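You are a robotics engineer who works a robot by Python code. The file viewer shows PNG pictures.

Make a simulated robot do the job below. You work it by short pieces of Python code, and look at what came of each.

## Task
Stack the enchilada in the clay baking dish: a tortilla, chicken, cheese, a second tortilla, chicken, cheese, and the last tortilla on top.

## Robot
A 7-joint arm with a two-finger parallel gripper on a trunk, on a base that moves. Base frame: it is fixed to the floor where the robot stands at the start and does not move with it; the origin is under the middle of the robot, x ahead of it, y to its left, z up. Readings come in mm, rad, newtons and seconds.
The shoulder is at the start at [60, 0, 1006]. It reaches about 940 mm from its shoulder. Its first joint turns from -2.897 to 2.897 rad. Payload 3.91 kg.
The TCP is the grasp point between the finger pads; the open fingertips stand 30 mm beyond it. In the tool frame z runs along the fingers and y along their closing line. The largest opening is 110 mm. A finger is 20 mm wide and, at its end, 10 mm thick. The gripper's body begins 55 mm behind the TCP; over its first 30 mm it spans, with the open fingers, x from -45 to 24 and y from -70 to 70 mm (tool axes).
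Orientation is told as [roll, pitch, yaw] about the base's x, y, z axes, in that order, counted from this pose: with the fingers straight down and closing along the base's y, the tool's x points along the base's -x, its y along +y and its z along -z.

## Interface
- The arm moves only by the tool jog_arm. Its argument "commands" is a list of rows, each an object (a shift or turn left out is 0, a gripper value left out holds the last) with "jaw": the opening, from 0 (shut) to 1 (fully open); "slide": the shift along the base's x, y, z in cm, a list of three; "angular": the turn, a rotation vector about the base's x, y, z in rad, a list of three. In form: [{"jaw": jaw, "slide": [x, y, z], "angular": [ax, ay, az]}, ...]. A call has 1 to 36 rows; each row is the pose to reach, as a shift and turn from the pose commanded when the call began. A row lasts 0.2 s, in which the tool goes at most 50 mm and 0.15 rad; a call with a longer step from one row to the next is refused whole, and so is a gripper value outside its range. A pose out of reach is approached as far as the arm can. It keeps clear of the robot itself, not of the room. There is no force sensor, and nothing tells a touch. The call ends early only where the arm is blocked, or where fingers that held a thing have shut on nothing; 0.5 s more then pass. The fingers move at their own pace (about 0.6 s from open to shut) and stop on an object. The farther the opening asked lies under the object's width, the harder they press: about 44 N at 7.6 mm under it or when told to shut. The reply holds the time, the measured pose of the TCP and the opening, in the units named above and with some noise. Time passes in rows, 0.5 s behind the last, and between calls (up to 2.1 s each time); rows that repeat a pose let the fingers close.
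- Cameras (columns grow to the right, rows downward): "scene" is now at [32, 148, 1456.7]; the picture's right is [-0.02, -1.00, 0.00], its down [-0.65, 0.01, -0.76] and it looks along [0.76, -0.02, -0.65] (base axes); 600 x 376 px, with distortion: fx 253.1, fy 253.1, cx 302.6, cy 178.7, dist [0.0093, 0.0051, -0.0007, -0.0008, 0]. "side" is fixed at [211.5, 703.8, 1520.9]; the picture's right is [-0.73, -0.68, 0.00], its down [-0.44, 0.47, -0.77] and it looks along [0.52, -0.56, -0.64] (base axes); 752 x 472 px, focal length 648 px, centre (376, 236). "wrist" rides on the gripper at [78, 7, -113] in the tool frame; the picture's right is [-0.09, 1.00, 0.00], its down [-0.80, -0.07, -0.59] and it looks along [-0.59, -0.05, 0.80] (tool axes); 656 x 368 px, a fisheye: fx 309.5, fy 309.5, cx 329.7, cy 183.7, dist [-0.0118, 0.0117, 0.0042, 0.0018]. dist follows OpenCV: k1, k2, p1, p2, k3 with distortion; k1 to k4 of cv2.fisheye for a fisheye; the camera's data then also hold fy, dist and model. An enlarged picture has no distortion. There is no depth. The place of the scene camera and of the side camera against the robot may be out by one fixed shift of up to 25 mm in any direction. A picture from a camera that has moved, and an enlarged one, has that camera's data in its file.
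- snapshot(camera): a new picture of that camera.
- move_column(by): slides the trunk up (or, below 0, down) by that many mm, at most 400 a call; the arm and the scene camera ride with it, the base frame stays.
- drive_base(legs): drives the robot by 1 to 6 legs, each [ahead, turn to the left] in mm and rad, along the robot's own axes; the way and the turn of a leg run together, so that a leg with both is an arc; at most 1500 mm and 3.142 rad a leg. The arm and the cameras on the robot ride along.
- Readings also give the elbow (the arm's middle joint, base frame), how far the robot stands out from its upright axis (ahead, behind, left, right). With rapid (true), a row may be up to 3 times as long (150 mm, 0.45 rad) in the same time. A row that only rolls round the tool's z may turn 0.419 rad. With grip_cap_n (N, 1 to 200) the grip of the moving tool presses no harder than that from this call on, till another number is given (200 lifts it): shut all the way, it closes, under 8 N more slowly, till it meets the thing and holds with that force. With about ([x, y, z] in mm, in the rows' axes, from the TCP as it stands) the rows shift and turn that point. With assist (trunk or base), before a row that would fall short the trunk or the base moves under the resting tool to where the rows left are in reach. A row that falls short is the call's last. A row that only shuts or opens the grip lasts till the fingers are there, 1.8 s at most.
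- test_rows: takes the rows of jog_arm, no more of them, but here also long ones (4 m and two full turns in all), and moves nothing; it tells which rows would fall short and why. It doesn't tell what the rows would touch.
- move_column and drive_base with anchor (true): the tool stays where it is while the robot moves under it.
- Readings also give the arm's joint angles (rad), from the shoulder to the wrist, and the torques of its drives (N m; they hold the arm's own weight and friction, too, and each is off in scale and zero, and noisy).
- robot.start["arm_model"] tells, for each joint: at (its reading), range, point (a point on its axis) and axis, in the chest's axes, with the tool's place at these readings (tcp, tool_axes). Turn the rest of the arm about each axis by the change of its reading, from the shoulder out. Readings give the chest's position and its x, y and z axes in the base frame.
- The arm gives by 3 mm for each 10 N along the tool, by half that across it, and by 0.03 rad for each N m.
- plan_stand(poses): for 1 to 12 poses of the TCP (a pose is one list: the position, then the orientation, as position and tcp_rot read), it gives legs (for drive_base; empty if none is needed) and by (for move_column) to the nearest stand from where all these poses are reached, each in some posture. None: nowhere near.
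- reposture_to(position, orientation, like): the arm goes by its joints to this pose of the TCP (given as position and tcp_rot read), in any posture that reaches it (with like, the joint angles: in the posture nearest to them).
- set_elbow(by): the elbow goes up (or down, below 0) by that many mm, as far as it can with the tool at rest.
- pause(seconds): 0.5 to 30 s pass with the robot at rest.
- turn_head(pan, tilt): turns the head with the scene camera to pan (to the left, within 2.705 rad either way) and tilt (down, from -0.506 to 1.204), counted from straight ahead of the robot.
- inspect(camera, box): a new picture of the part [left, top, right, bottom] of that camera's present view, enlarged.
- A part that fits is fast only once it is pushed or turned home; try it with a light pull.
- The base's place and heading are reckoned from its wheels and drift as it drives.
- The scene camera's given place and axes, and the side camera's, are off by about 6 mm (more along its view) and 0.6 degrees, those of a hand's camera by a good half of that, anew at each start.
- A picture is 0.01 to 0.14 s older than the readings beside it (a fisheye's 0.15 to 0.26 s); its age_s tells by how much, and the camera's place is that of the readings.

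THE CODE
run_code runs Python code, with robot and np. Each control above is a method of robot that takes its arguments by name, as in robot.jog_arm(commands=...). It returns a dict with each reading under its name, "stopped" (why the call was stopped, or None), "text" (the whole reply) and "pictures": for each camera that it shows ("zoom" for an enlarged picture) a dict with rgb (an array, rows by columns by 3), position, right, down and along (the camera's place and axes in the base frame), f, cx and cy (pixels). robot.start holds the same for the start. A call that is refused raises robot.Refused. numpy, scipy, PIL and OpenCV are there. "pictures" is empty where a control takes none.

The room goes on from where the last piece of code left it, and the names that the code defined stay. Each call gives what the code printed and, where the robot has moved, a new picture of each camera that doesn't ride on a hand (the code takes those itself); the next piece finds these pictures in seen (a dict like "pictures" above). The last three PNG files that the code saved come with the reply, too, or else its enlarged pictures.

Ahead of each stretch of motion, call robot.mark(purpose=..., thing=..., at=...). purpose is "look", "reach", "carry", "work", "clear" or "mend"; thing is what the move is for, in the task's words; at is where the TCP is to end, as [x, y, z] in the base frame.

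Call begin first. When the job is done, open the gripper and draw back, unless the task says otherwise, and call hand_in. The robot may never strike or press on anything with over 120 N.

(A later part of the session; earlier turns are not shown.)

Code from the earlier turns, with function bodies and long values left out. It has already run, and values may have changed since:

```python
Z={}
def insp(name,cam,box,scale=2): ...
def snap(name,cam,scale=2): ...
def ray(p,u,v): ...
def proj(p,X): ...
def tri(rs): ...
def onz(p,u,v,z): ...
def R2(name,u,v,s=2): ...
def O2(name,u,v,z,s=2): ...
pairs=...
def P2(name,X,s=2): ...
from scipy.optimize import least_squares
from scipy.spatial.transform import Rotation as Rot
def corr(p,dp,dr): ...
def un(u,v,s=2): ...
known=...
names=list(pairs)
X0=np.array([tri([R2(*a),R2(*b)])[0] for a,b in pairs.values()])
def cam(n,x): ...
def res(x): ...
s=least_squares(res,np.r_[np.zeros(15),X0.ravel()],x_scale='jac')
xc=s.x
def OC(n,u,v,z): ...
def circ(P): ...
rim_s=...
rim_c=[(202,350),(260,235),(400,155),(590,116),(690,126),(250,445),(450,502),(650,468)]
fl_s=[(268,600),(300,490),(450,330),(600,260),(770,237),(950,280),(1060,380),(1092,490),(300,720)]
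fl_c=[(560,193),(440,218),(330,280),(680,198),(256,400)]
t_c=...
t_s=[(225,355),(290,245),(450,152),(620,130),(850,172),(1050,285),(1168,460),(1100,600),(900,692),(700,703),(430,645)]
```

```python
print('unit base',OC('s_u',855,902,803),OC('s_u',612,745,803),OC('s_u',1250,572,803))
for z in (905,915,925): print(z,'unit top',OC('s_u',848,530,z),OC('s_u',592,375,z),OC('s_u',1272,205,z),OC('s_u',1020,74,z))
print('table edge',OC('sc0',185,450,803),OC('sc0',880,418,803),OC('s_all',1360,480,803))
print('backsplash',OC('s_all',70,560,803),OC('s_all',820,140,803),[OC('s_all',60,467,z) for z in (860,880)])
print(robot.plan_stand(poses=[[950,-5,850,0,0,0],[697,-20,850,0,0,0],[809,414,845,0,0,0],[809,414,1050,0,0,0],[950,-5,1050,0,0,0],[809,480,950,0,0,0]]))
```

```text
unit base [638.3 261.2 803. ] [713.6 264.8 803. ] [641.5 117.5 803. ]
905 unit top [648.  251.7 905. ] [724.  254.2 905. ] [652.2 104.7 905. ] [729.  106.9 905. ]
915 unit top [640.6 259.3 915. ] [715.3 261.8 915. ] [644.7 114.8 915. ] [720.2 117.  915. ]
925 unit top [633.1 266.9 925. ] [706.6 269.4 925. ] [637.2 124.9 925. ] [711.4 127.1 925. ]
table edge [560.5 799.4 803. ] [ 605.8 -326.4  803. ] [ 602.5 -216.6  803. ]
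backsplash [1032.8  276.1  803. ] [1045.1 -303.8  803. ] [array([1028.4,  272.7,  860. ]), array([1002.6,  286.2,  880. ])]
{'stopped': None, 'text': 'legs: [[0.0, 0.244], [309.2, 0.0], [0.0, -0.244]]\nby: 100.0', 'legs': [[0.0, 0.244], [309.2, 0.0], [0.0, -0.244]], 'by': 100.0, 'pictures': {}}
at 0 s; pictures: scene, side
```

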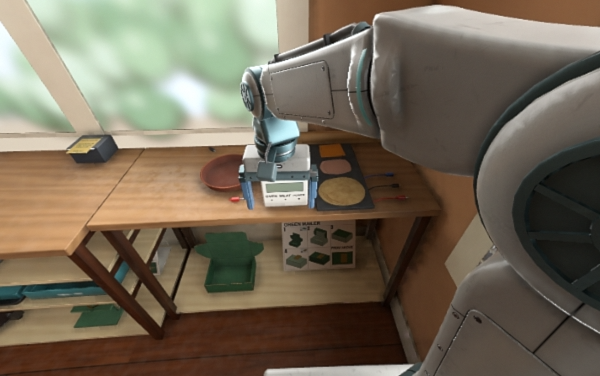

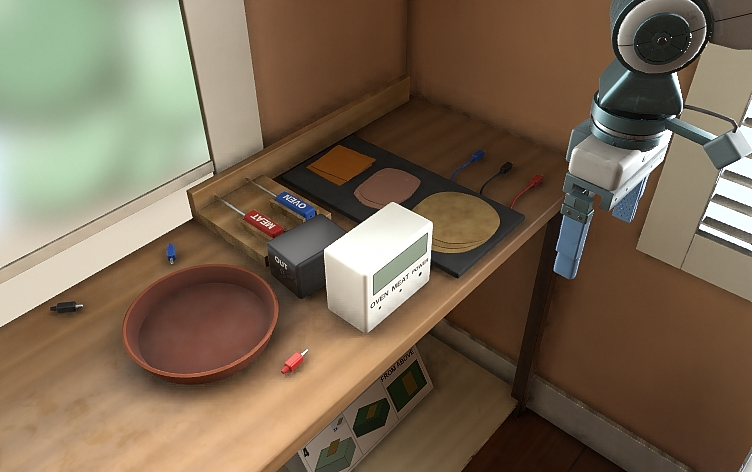

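```python
robot.mark(purpose='reach',thing='tortilla',at=[667,182,1098])
r=robot.drive_base(legs=[[280,0]])
print(r['text'])
last=r
c=proj(seen['side'],np.array(r['position'])+[0,0,10]); print(c)
insp('s_f2','side',[int(c[0]-70),max(0,int(c[1]-55)),int(c[0]+70),max(0,int(c[1]-55))+110])
snap('w1','wrist'); snap('sc1','scene')
```

```text
clock: 1.8
position: [668.1, 180.8, 1096.0]
tcp_rot: [0.001, 0.002, -0.005]
gripper_width: 110.1
joint angles: [-0.424, -0.014, 0.082, 1.932, 0.002, 1.225, 0.506]
joint torques: [0.18, -9.35, -0.59, -8.18, 0.09, 0.16, -0.08]
elbow: [365.7, 18.4, 1387.9]
trunk travel left (down, up): [-451.0, 159.0]
robot x, y, heading: [277.3, 1.2, -0.007]
stands out: [442.0, 250.0, 258.0, 258.0]
chest position: [278.0, 0.5, 1005.6]
chest axes: [[1.0, -0.0044, -0.0016], [0.0044, 1.0, -0.0001], [0.0016, 0.0001, 1.0]]
head pan, tilt: [-0.021, 0.702]
[394.5 134.6]
at 2 s; pictures: scene, side, s_f2.png, w1.png, sc1.png
```

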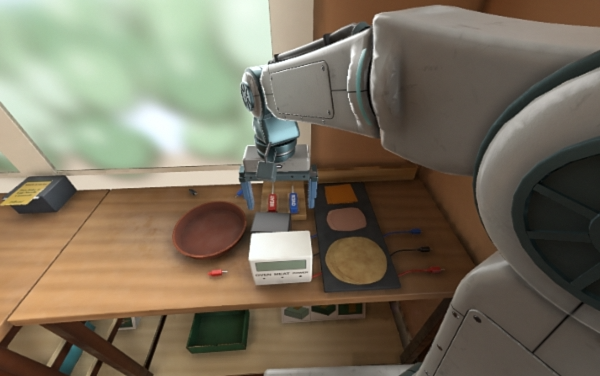

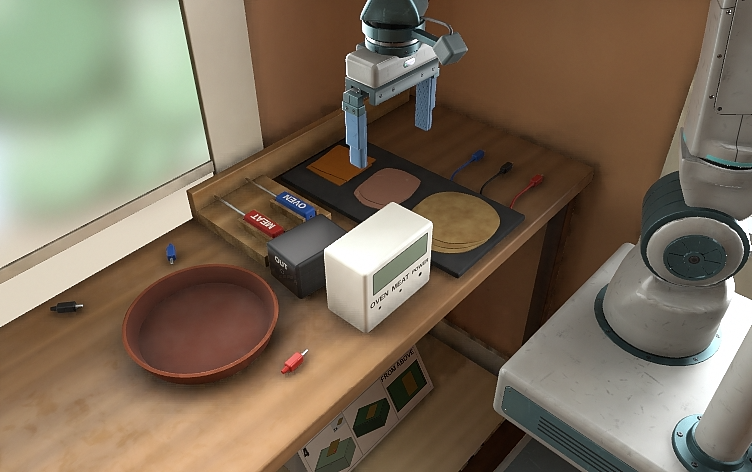

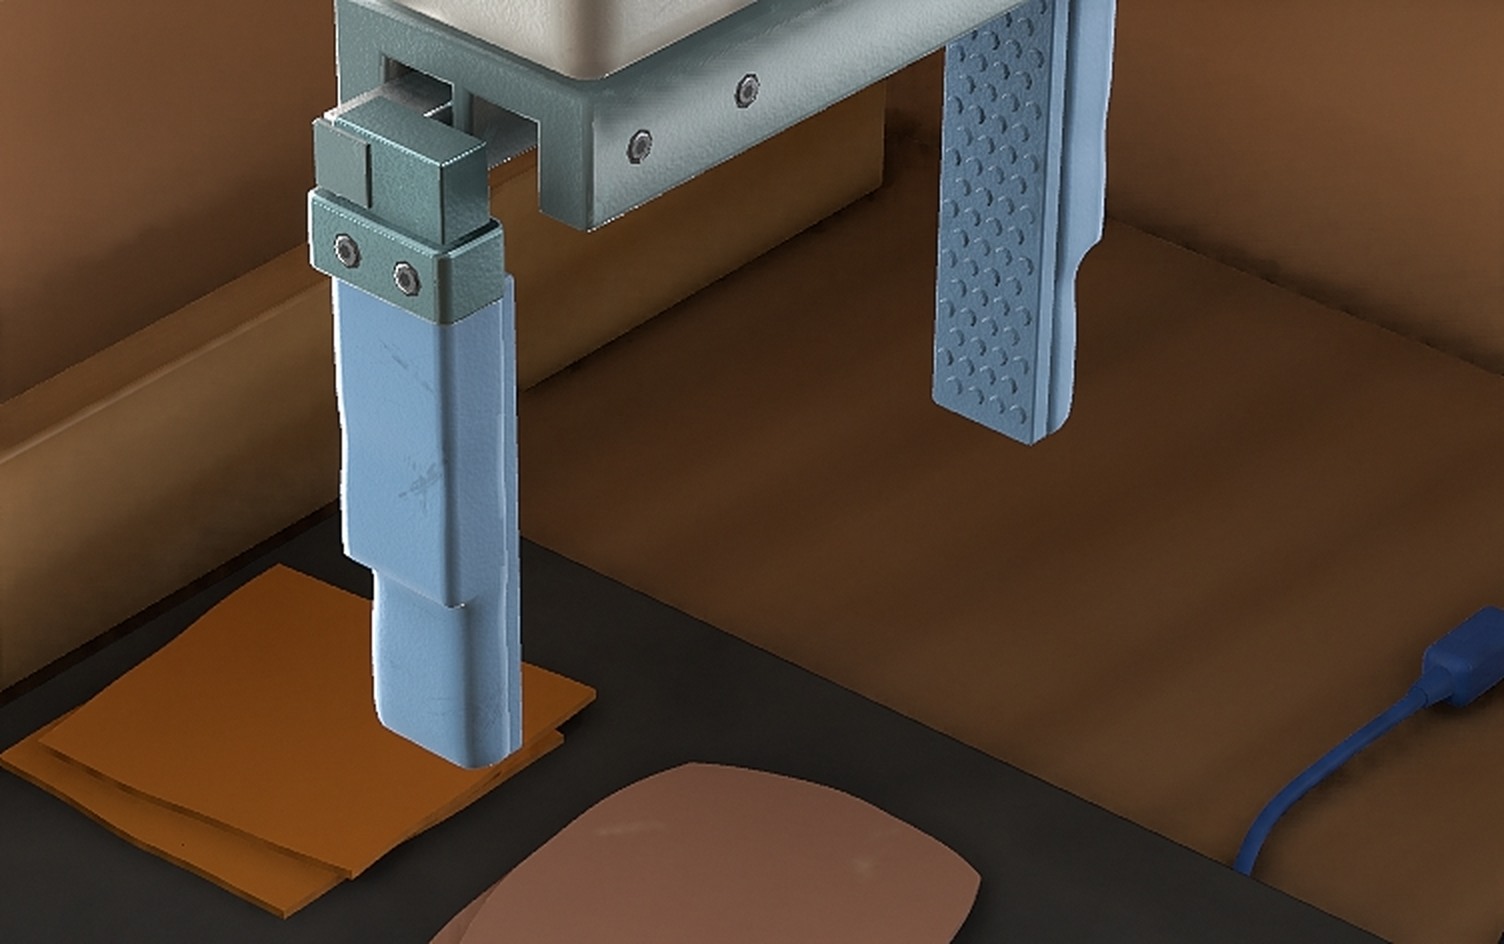

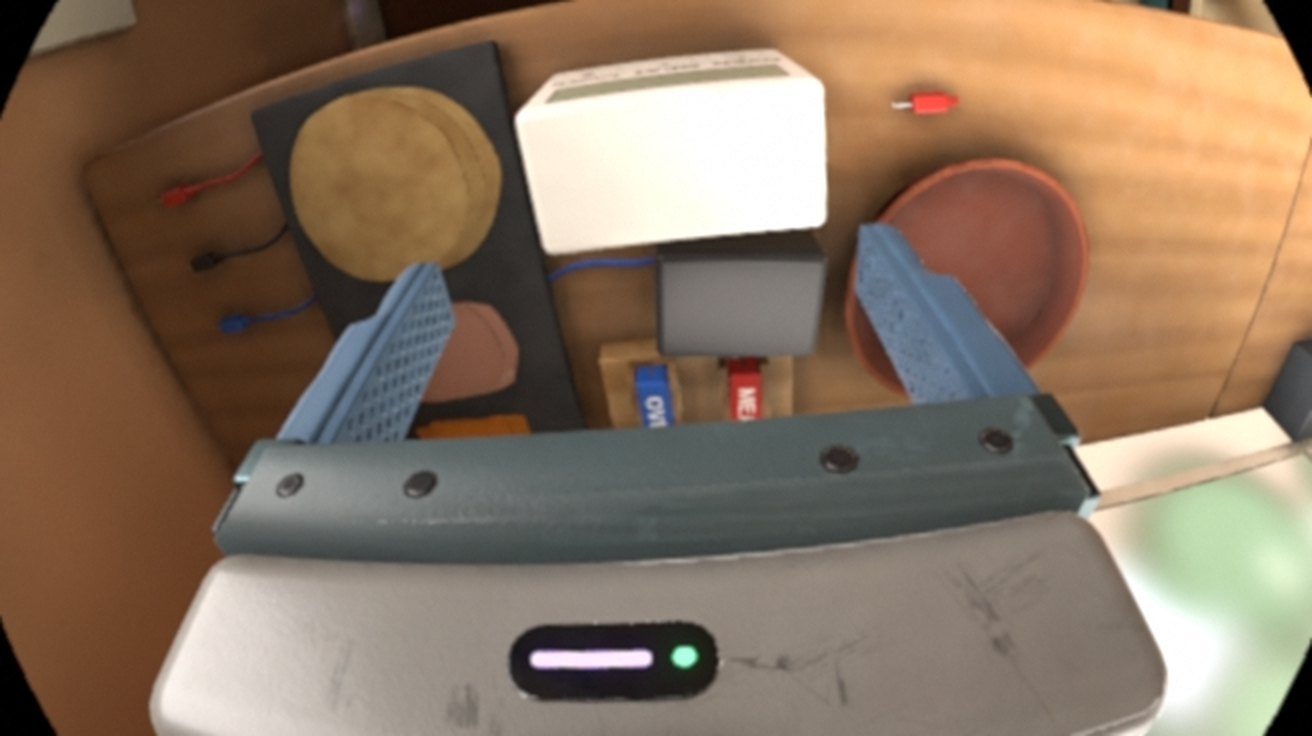

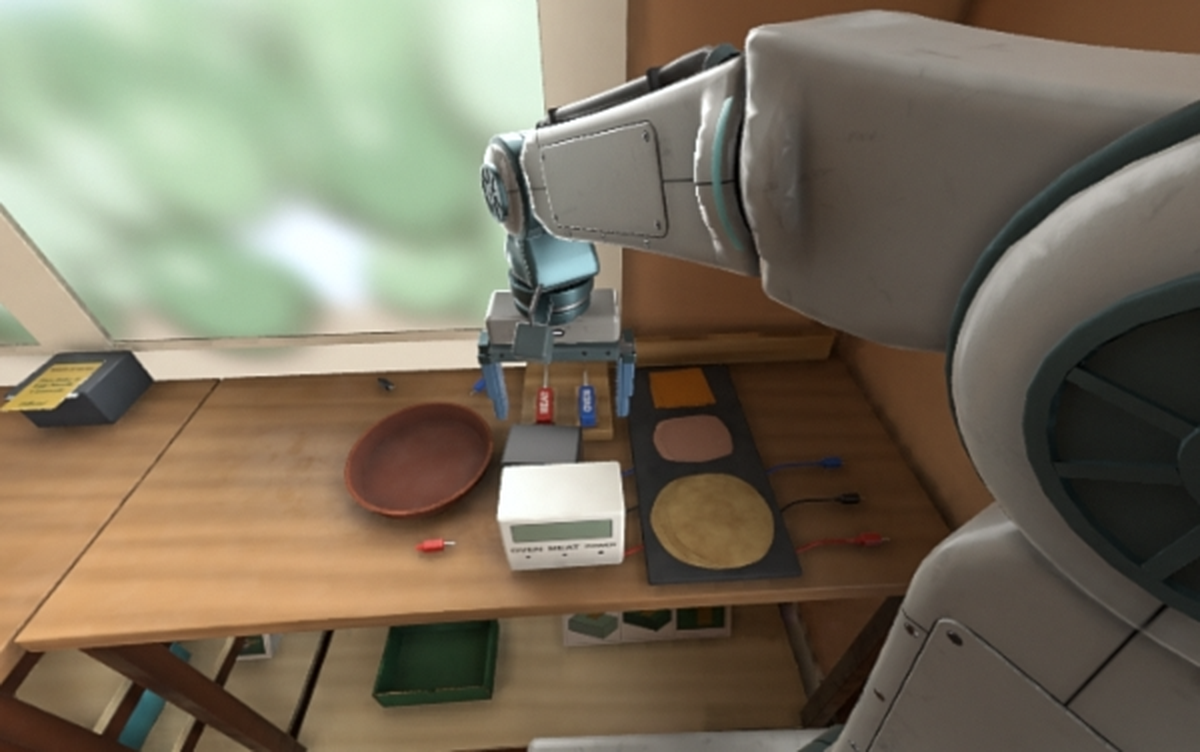

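```python
def PC(n,X,s=2): return (proj(cam(n,xc),X)+.5)*s-.5
print(PC('s_f2',[657.9,125.8,1066]),(1031,444),PC('s_f2',[677.9,125.8,1066]),(932,400))
insp('c_note','scene',[0,170,80,220],1)
insp('c_a2','scene',[305,178,397,236])
insp('c_b2','scene',[305,230,411,297])
```

```text
[1025.4  443.7] (1031, 444) [924.2 397.5] (932, 400)
at 2 s; pictures: c_note.png, c_a2.png, c_b2.png
```

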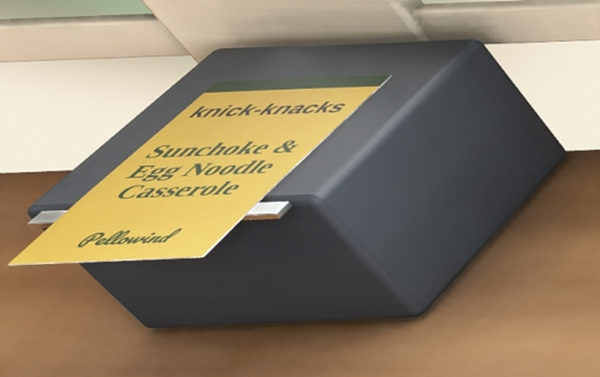

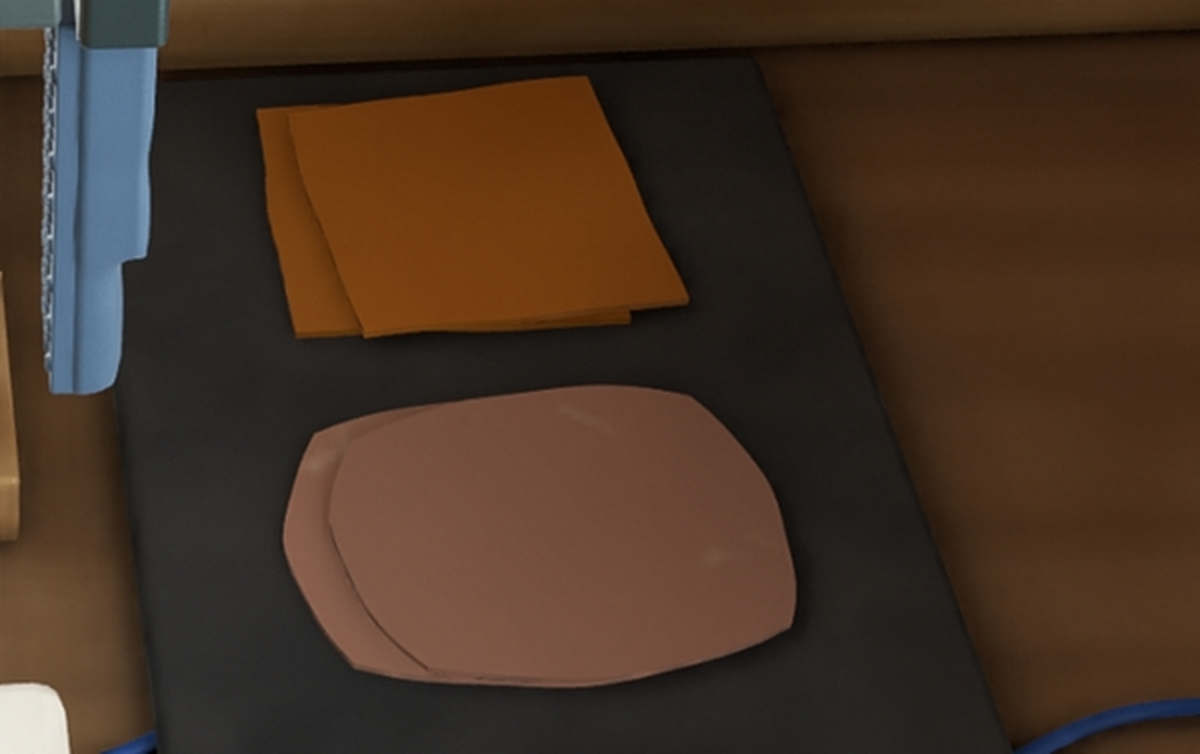

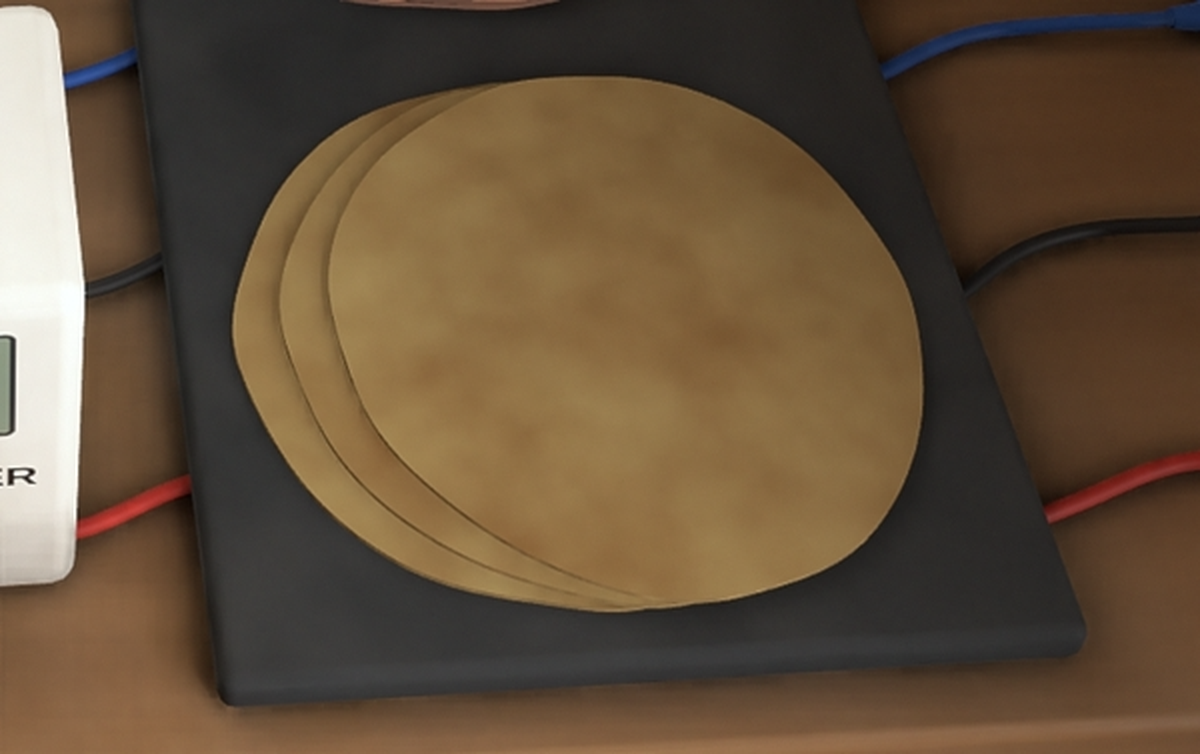

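```python
from scipy.interpolate import PchipInterpolator
CMD={'p':np.array(last['position'],float),'R':Rot.from_euler('xyz',last['tcp_rot']),'w':110.}
def rows_from(P,Rs,W):
    return [{'jaw':float(np.clip(w/110,0,1)),'slide':[float(a) for a in (p-CMD['p'])/10],'angular':[float(a) for a in (R*CMD['R'].inv()).as_rotvec()]} for p,R,w in zip(P,Rs,W)]
def path(wps):
    # wps: (rows to get there, pos, rpy, opening mm); monotone spline, at rest at both ends
    t=[0];V=[np.r_[CMD['p'],CMD['R'].as_euler('xyz'),CMD['w']]]
    for n,p,e,w in wps:
        v=V[-1].copy()
        if p is not None:v[:3]=p
        if e is not None:v[3:6]=e
        if w is not None:v[6]=w
        t.append(t[-1]+n);V.append(v)
    f=PchipInterpolator([-1]+t+[t[-1]+1],np.array([V[0]]+V+[V[-1]]))
    S=f(np.arange(1,t[-1]+1))
    return S[:,:3],[Rot.from_euler('xyz',e) for e in S[:,3:6]],S[:,6]
def show(r):
    print('t',r['clock'],'pos',r['position'],'err',np.array(r['position'])-CMD['p'],'rot',r['tcp_rot'],'w',r['gripper_width'],'stop',r['stopped']);print('  q',r['joint angles'],'tau',r['joint torques'],'chest',r['chest position'])
def go(wps,test=False,**kw):
    global last
    P,Rs,W=path(wps); rows=rows_from(P,Rs,W)
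    if test:
        print('max step',np.linalg.norm(np.diff(np.r_[[CMD['p']],P],axis=0),axis=1).max()); print(robot.test_rows(commands=rows)['text']); return
    r=robot.jog_arm(commands=rows,**kw); last=r
    CMD.update(p=P[-1].copy(),R=Rs[-1],w=W[-1]); show(r)
    if r['stopped']: print(r['text']); raise RuntimeError('stopped')
    return r
robot.mark(purpose='reach',thing='tortilla',at=[699,3,851])
wp=[(5,[690,45,1020],[0,0,0.02],75),(6,[699,3,872],[0,0,0.03],60)]
go(wp,test=True)
r=go(wp)
print(r['pictures'].keys())
print(robot.snapshot(camera='wrist')['text'])
snap('w2','wrist'); insp('s_f3','side',[390,160,515,260])
```

```text
max step 42.00316094269797
every row is in reach
t 4.5 pos [697.2, 3.3, 873.9] err [-1.8  0.3  1.9] rot [0.0, 0.001, 0.029] w 59.3 stop None
  q [-0.133, 0.295, -0.133, 2.307, 0.073, 0.545, -0.093] tau [-0.07, -12.41, -1.44, -5.17, -0.05, 0.04, 0.0] chest [276.8, 0.2, 1005.9]
dict_keys([])
taken
at 5 s; pictures: scene, side, w2.png, s_f3.png
```

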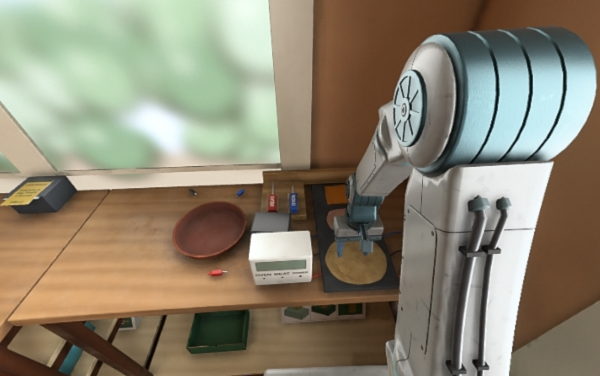

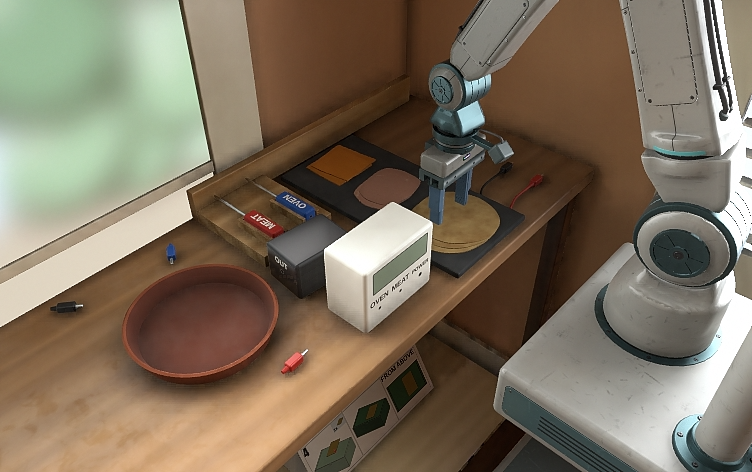

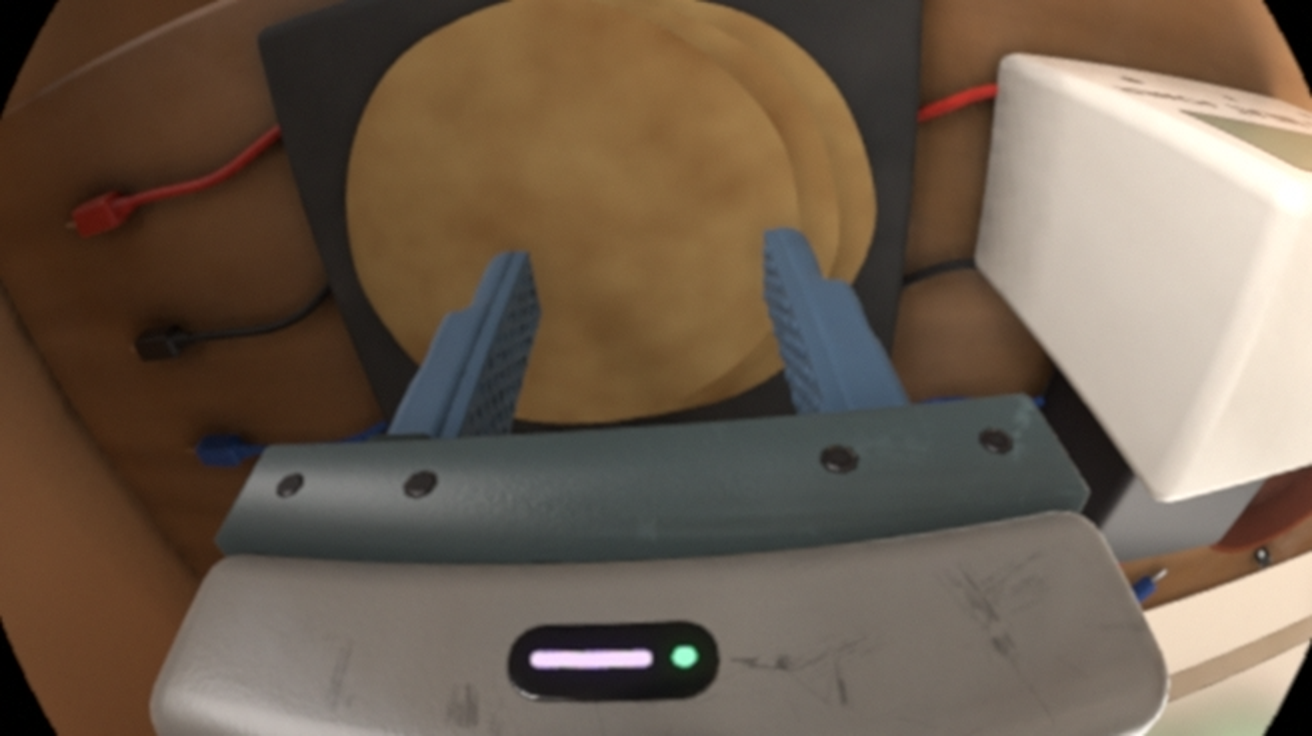

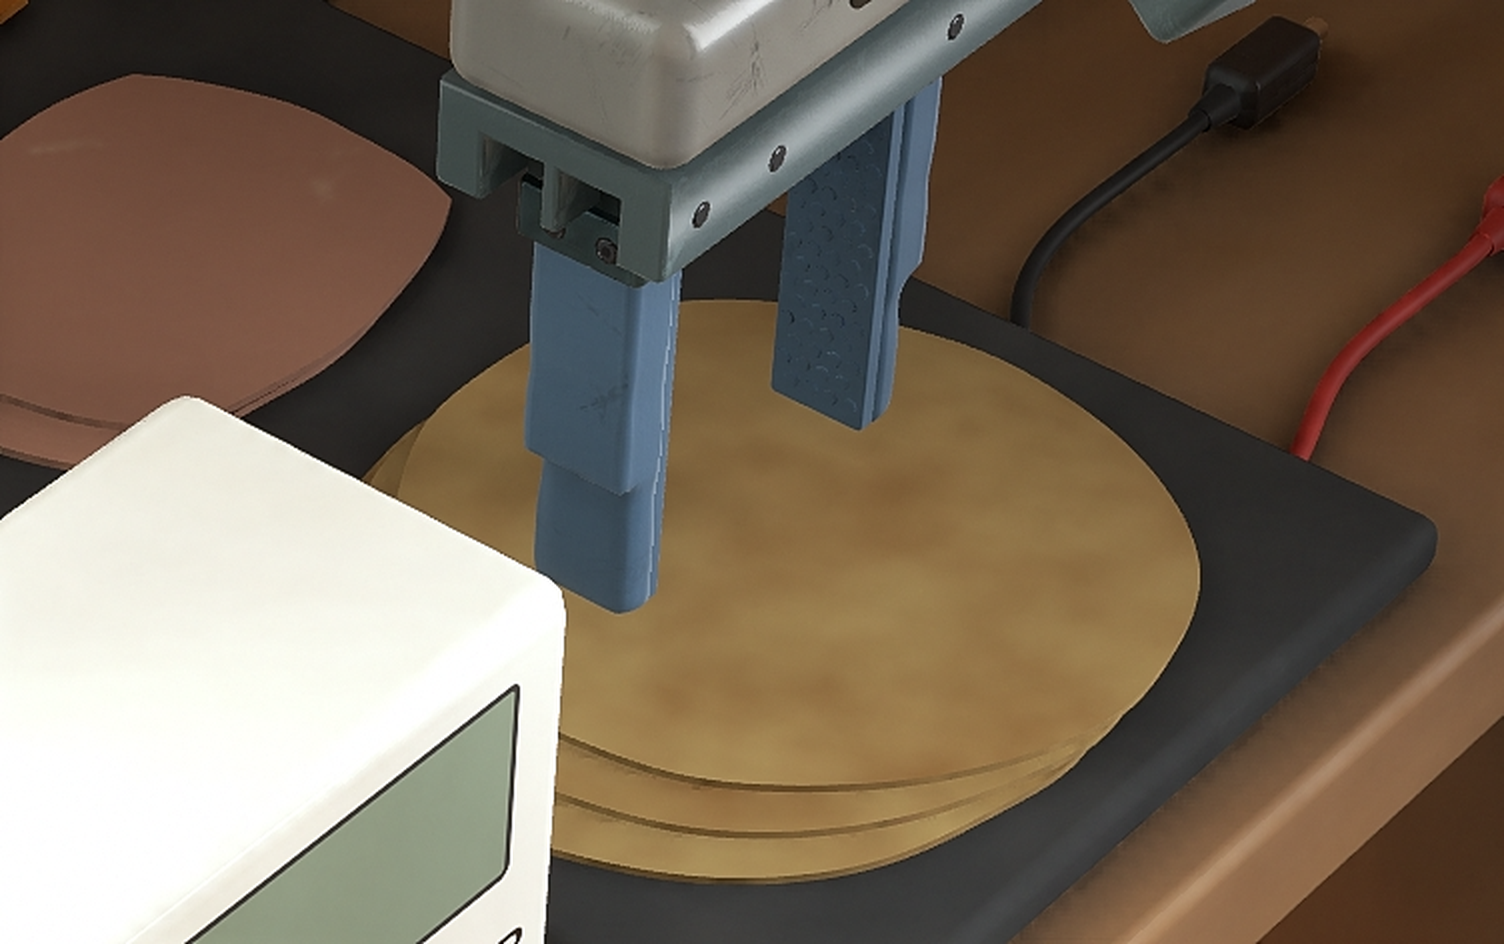

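```python
insp('c_f3','scene',[315,235,401,289]);
print(PC('s_f3',[688.1,-26.6,843.9]),(861,429),PC('s_f3',[708.1,-26.1,843.9]),(772,390))
print(PC('c_f3',[688.1,-26.6,843.9]),PC('c_f3',[686.4,32.7,843.9]))
```

```text
[858.5 434.9] (861, 429) [766.8 389.8] (772, 390)
[683.  293.4] [374.9 309.4]
at 5 s; pictures: c_f3.png
```

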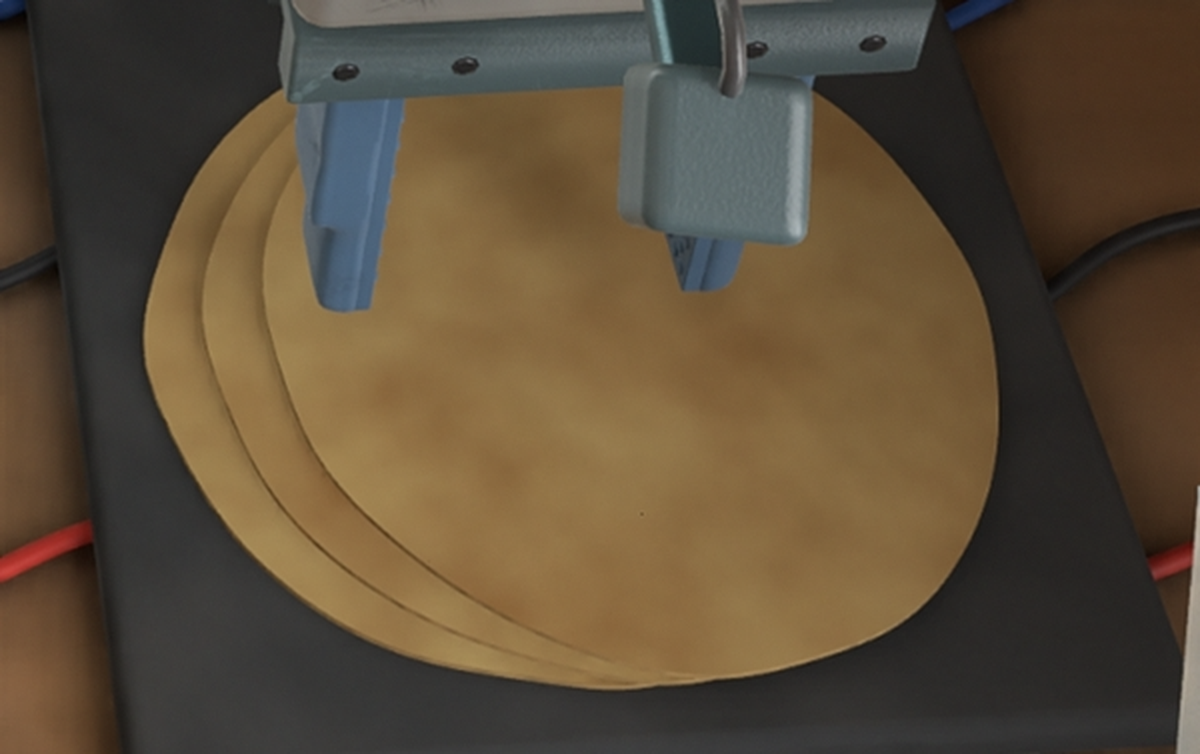

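```python
def RC(n,u,v): return ray(cam(n,xc),*un(u,v))
print('tip',tri([RC('c_f3',682,290),RC('s_f3',861,429)]))
from scipy.interpolate import splprep,splev
tc=[(328,280),(345,205),(400,140),(490,87),(590,76),(680,86),(780,139),(860,222),(912,300),(924,390),(908,480),(860,548),(770,590),(670,603),(560,570),(460,512),(380,430),(343,355)]
ts=[(225,355),(290,245),(450,152),(620,130),(850,172),(1050,285),(1168,460),(900,692),(700,703),(430,645)]
for z in np.arange(817,826,1.):
    A=np.array([OC('c_b2',*p,z)[:2] for p in tc+tc[:1]]); tck,_=splprep(A.T,s=0,per=1); C=np.array(splev(np.linspace(0,1,2000),tck)).T
    B=np.array([OC('s_tort',*p,z)[:2] for p in ts]); d=np.array([np.linalg.norm(C-b,axis=1).min() for b in B]); print(z,C.mean(0),d,round(np.sqrt((d**2).mean()),2))
for a,b in [((587,76),(474,114)),((688,298),(909,287)),((365,332),(574,538)),((289,112),(142,358)),((258,109),(87,379)),((296,332),(481,593)),((630,316),(863,349)),((692,397),(1042,388)),((793,624),(1438,544)),((315,434),(650,683))]:
    print(tri([RC('c_a2',*a),RC('s_ch',*b)]))
```

```text
tip (array([687.4, -26. , 846. ]), [0.11603184855655925, 0.11603184855660838])
817.0 [699.9 -22.7] [2.6 1.9 0.7 1.3 0.1 1.6 0.8 1.6 0.6 1.7] 1.47
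818.0 [699.3 -22.4] [2.2 1.9 1.1 0.7 0.7 2.3 0.4 2.1 0.1 0.8] 1.46
819.0 [698.7 -22.2] [1.8 1.9 1.4 0.1 1.4 3.1 0.1 2.6 0.8 0.1] 1.66
820.0 [698.  -21.9] [1.4 1.9 1.8 0.7 2.2 3.8 0.2 3.1 1.4 0.8] 2.01
821.0 [697.4 -21.6] [1.  1.9 2.1 1.4 3.  4.5 0.5 3.6 2.1 1.6] 2.45
822.0 [696.8 -21.4] [0.6 1.9 2.4 2.  3.7 5.2 0.8 4.1 2.8 2.4] 2.92
823.0 [696.2 -21.1] [0.2 1.9 2.7 2.7 4.5 5.9 1.1 4.6 3.5 3.2] 3.43
824.0 [695.5 -20.8] [0.2 1.8 3.  3.3 5.3 6.6 1.4 5.1 4.2 4. ] 3.95
825.0 [694.9 -20.5] [0.6 1.8 3.3 4.  6.  7.3 1.7 5.6 4.8 4.8] 4.48
(array([1007.1,  -46.7,  819.5]), [0.5312392788046837, 0.5312392788047438])
(array([918.7, -58.4, 819. ]), [0.4148807582025967, 0.4148807582027446])
(array([908.9,  28.2, 818.8]), [0.6123348670674913, 0.6123348670673845])
(array([995.5,  39.2, 818.3]), [0.8272479789079905, 0.8272479789079128])
(array([999.5,  47.4, 816.3]), [0.6566885623728339, 0.6566885623728859])
(array([911.7,  45.7, 816.3]), [0.742132957617848, 0.742132957618165])
(array([914.1, -42.4, 817.1]), [0.6587926065408526, 0.6587926065410128])
(array([884.7, -52.9, 817.7]), [0.35048077756775586, 0.3504807775674932])
(array([810.6, -62.6, 817.8]), [0.17473803005849706, 0.17473803005850125])
(array([876.3,  44.6, 816. ]), [0.5154844441111096, 0.515484444111084])
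at 5 s; pictures: none, as the robot has not moved
```

```python
CMD['p']=np.array(last['position'],float)
robot.mark(purpose='reach',thing='tortilla',at=[701,1,846])
r=go([(4,[701,1,849],None,None)])
r=go([(1,[701,1,846.5],None,None)])
snap('w3','wrist'); insp('s_f3','side',[390,160,515,260]);
```

```text
t 5.7 pos [701.2, -0.5, 848.3] err [ 0.2 -1.5 -0.7] rot [-0.002, 0.002, 0.029] w 59.3 stop None
  q [-0.112, 0.365, -0.12, 2.306, 0.091, 0.476, -0.115] tau [0.32, -13.36, -1.12, -4.9, 0.06, 0.04, -0.09] chest [277.0, 0.2, 1005.9]
t 6.2 pos [700.8, -0.7, 847.4] err [-0.2 -1.7  0.9] rot [-0.002, -0.001, 0.029] w 58.9 stop None
  q [-0.112, 0.367, -0.119, 2.309, 0.093, 0.469, -0.117] tau [0.65, -11.06, -1.1, -4.4, 0.05, -0.02, -0.1] chest [276.7, 0.2, 1006.0]
at 6 s; pictures: scene, side, w3.png, s_f3.png
```

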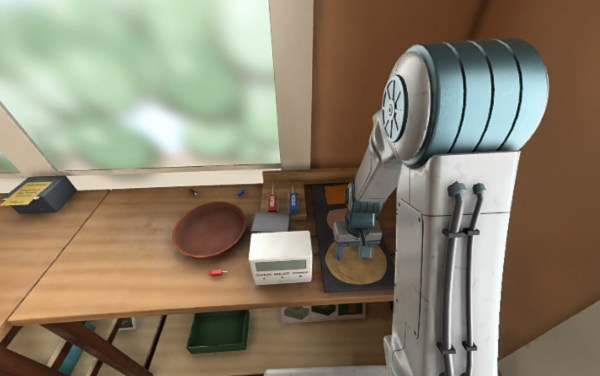

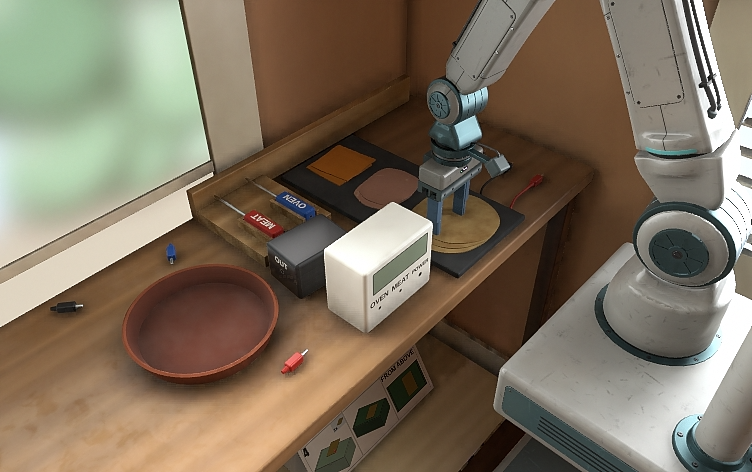

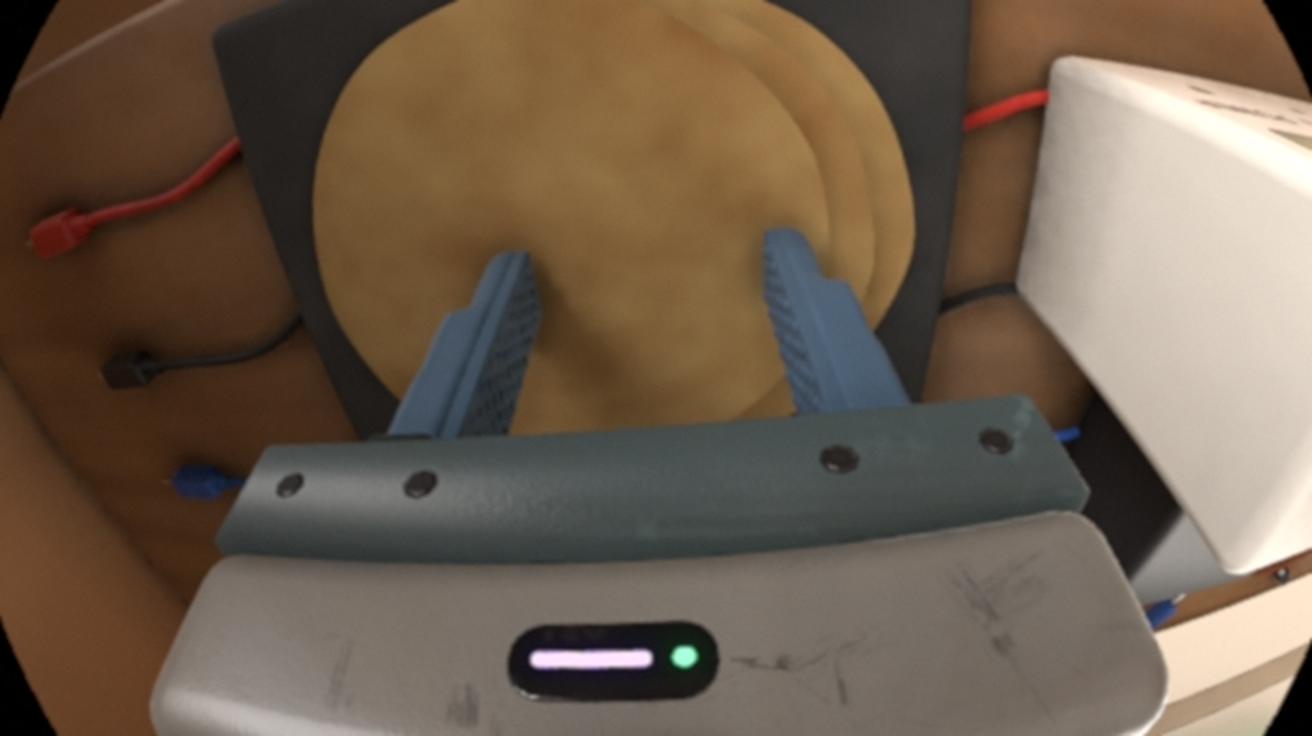

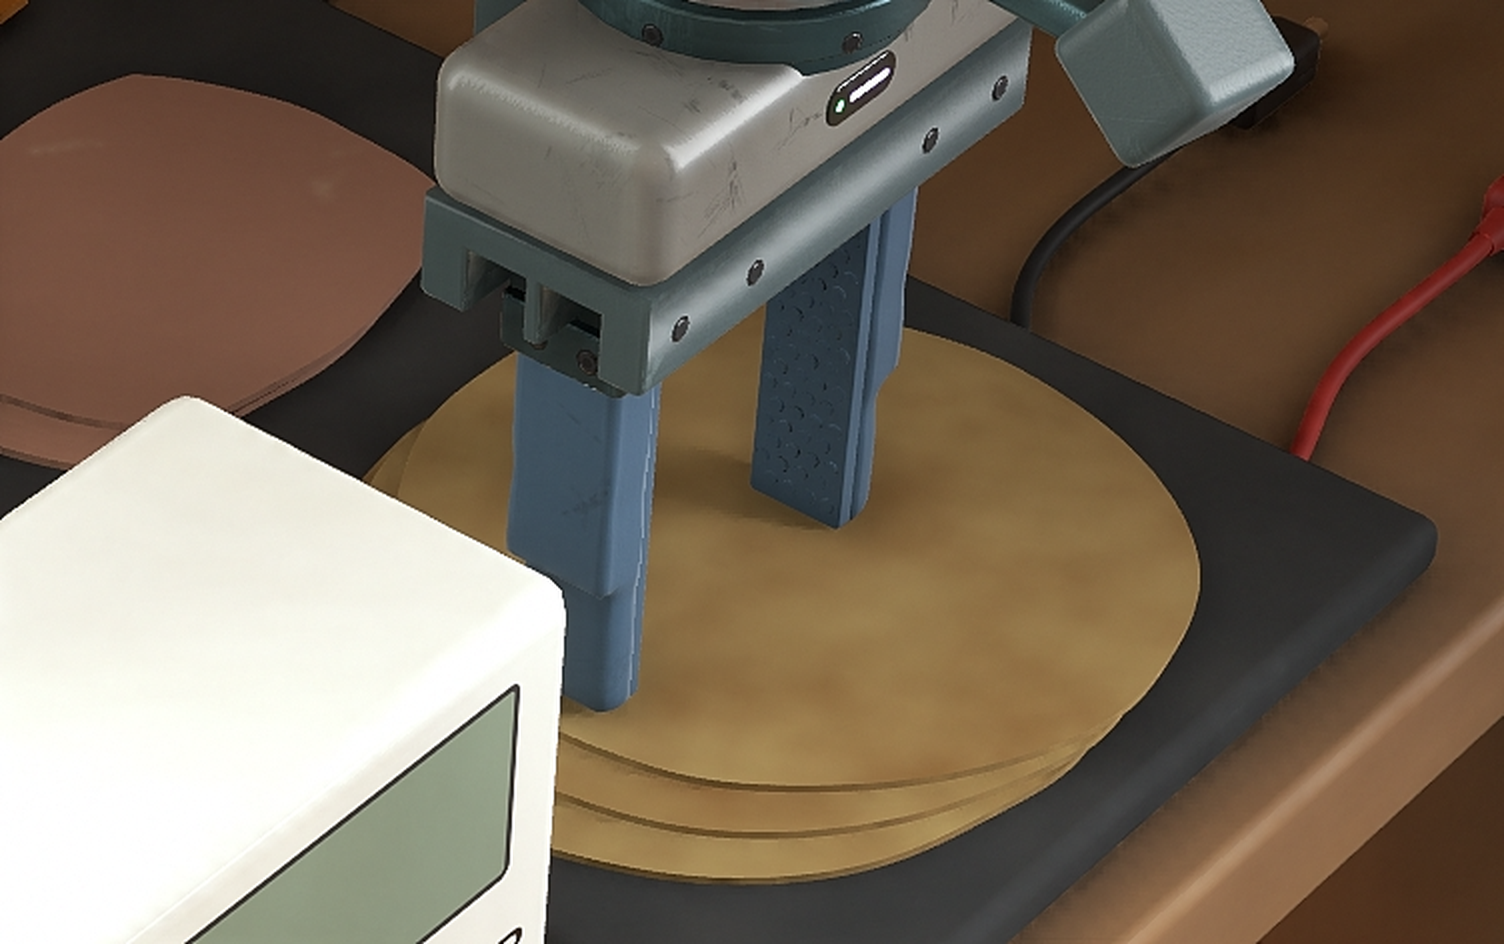

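```python
robot.mark(purpose='reach',thing='tortilla',at=[701,0,847])
r=go([(3,None,None,36)],grip_cap_n=20)
snap('w3','wrist'); insp('s_f3','side',[390,160,515,260]);
```

```text
t 8.4 pos [700.9, -0.8, 847.4] err [-0.1 -1.8  0.9] rot [0.0, -0.006, 0.031] w 35.5 stop None
  q [-0.11, 0.365, -0.119, 2.311, 0.094, 0.464, -0.119] tau [-0.21, -11.61, -1.43, -4.43, -0.05, 0.06, -0.02] chest [276.7, 0.2, 1005.9]
at 8 s; pictures: scene, side, w3.png, s_f3.png
```

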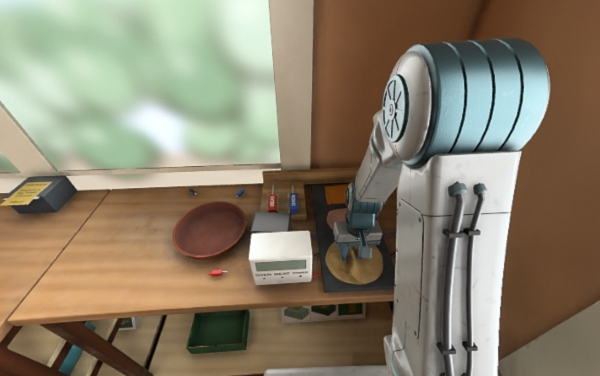

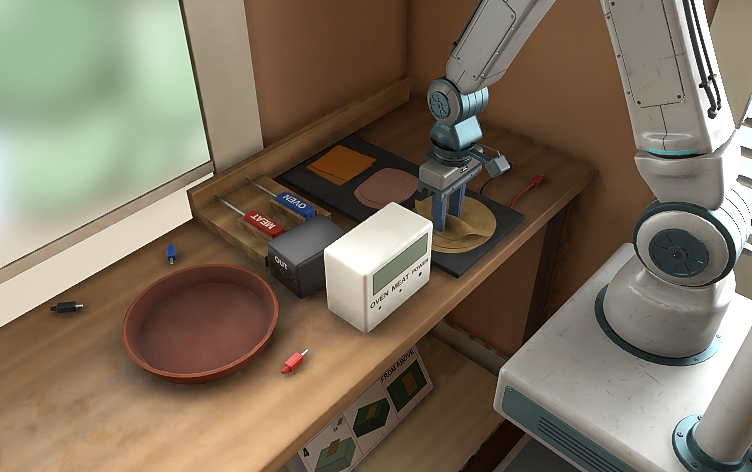

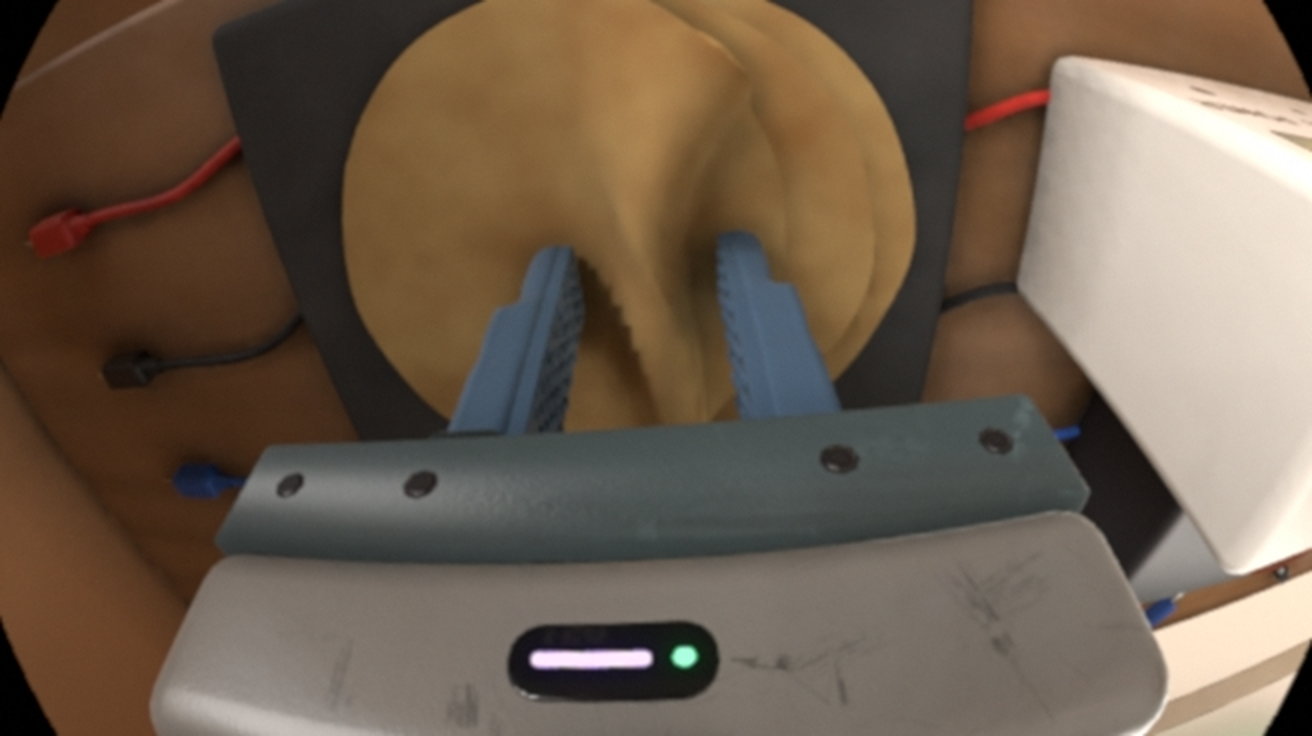

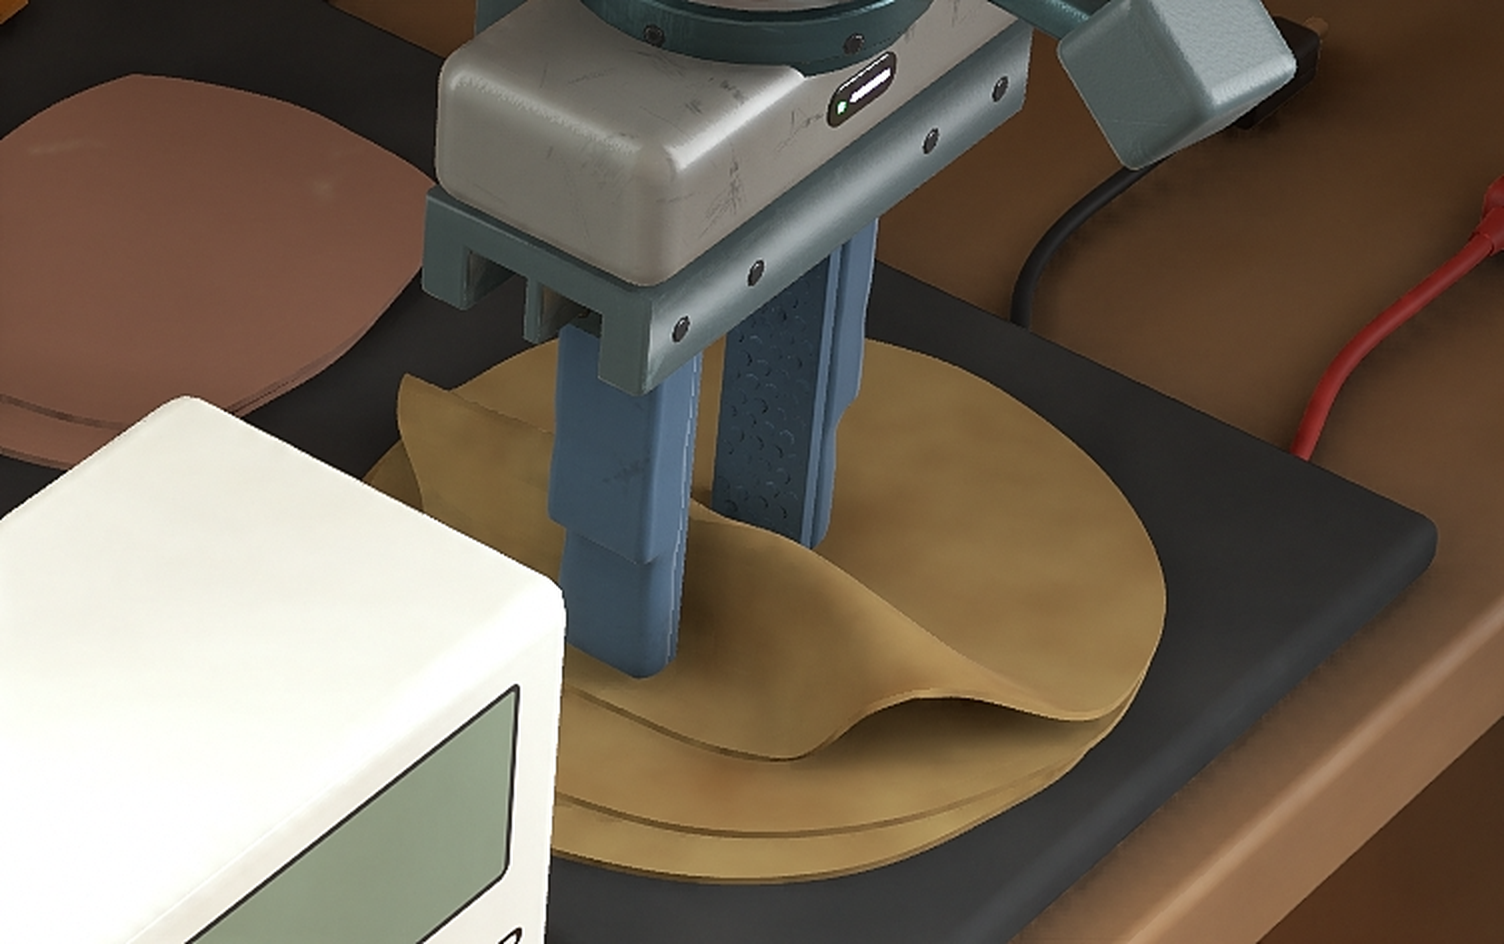

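```python
r=go([(4,None,None,0)],grip_cap_n=10)
snap('w3','wrist'); insp('s_f3','side',[390,160,515,260]);
```

```text
t 16.1 pos [700.9, -0.7, 847.5] err [-0.1 -1.7  1. ] rot [0.001, -0.004, 0.032] w 3.5 stop None
  q [-0.11, 0.365, -0.119, 2.311, 0.093, 0.464, -0.119] tau [0.42, -11.26, -1.01, -4.3, 0.01, 0.13, -0.09] chest [276.7, 0.2, 1005.9]
at 16 s; pictures: scene, side, w3.png, s_f3.png
```

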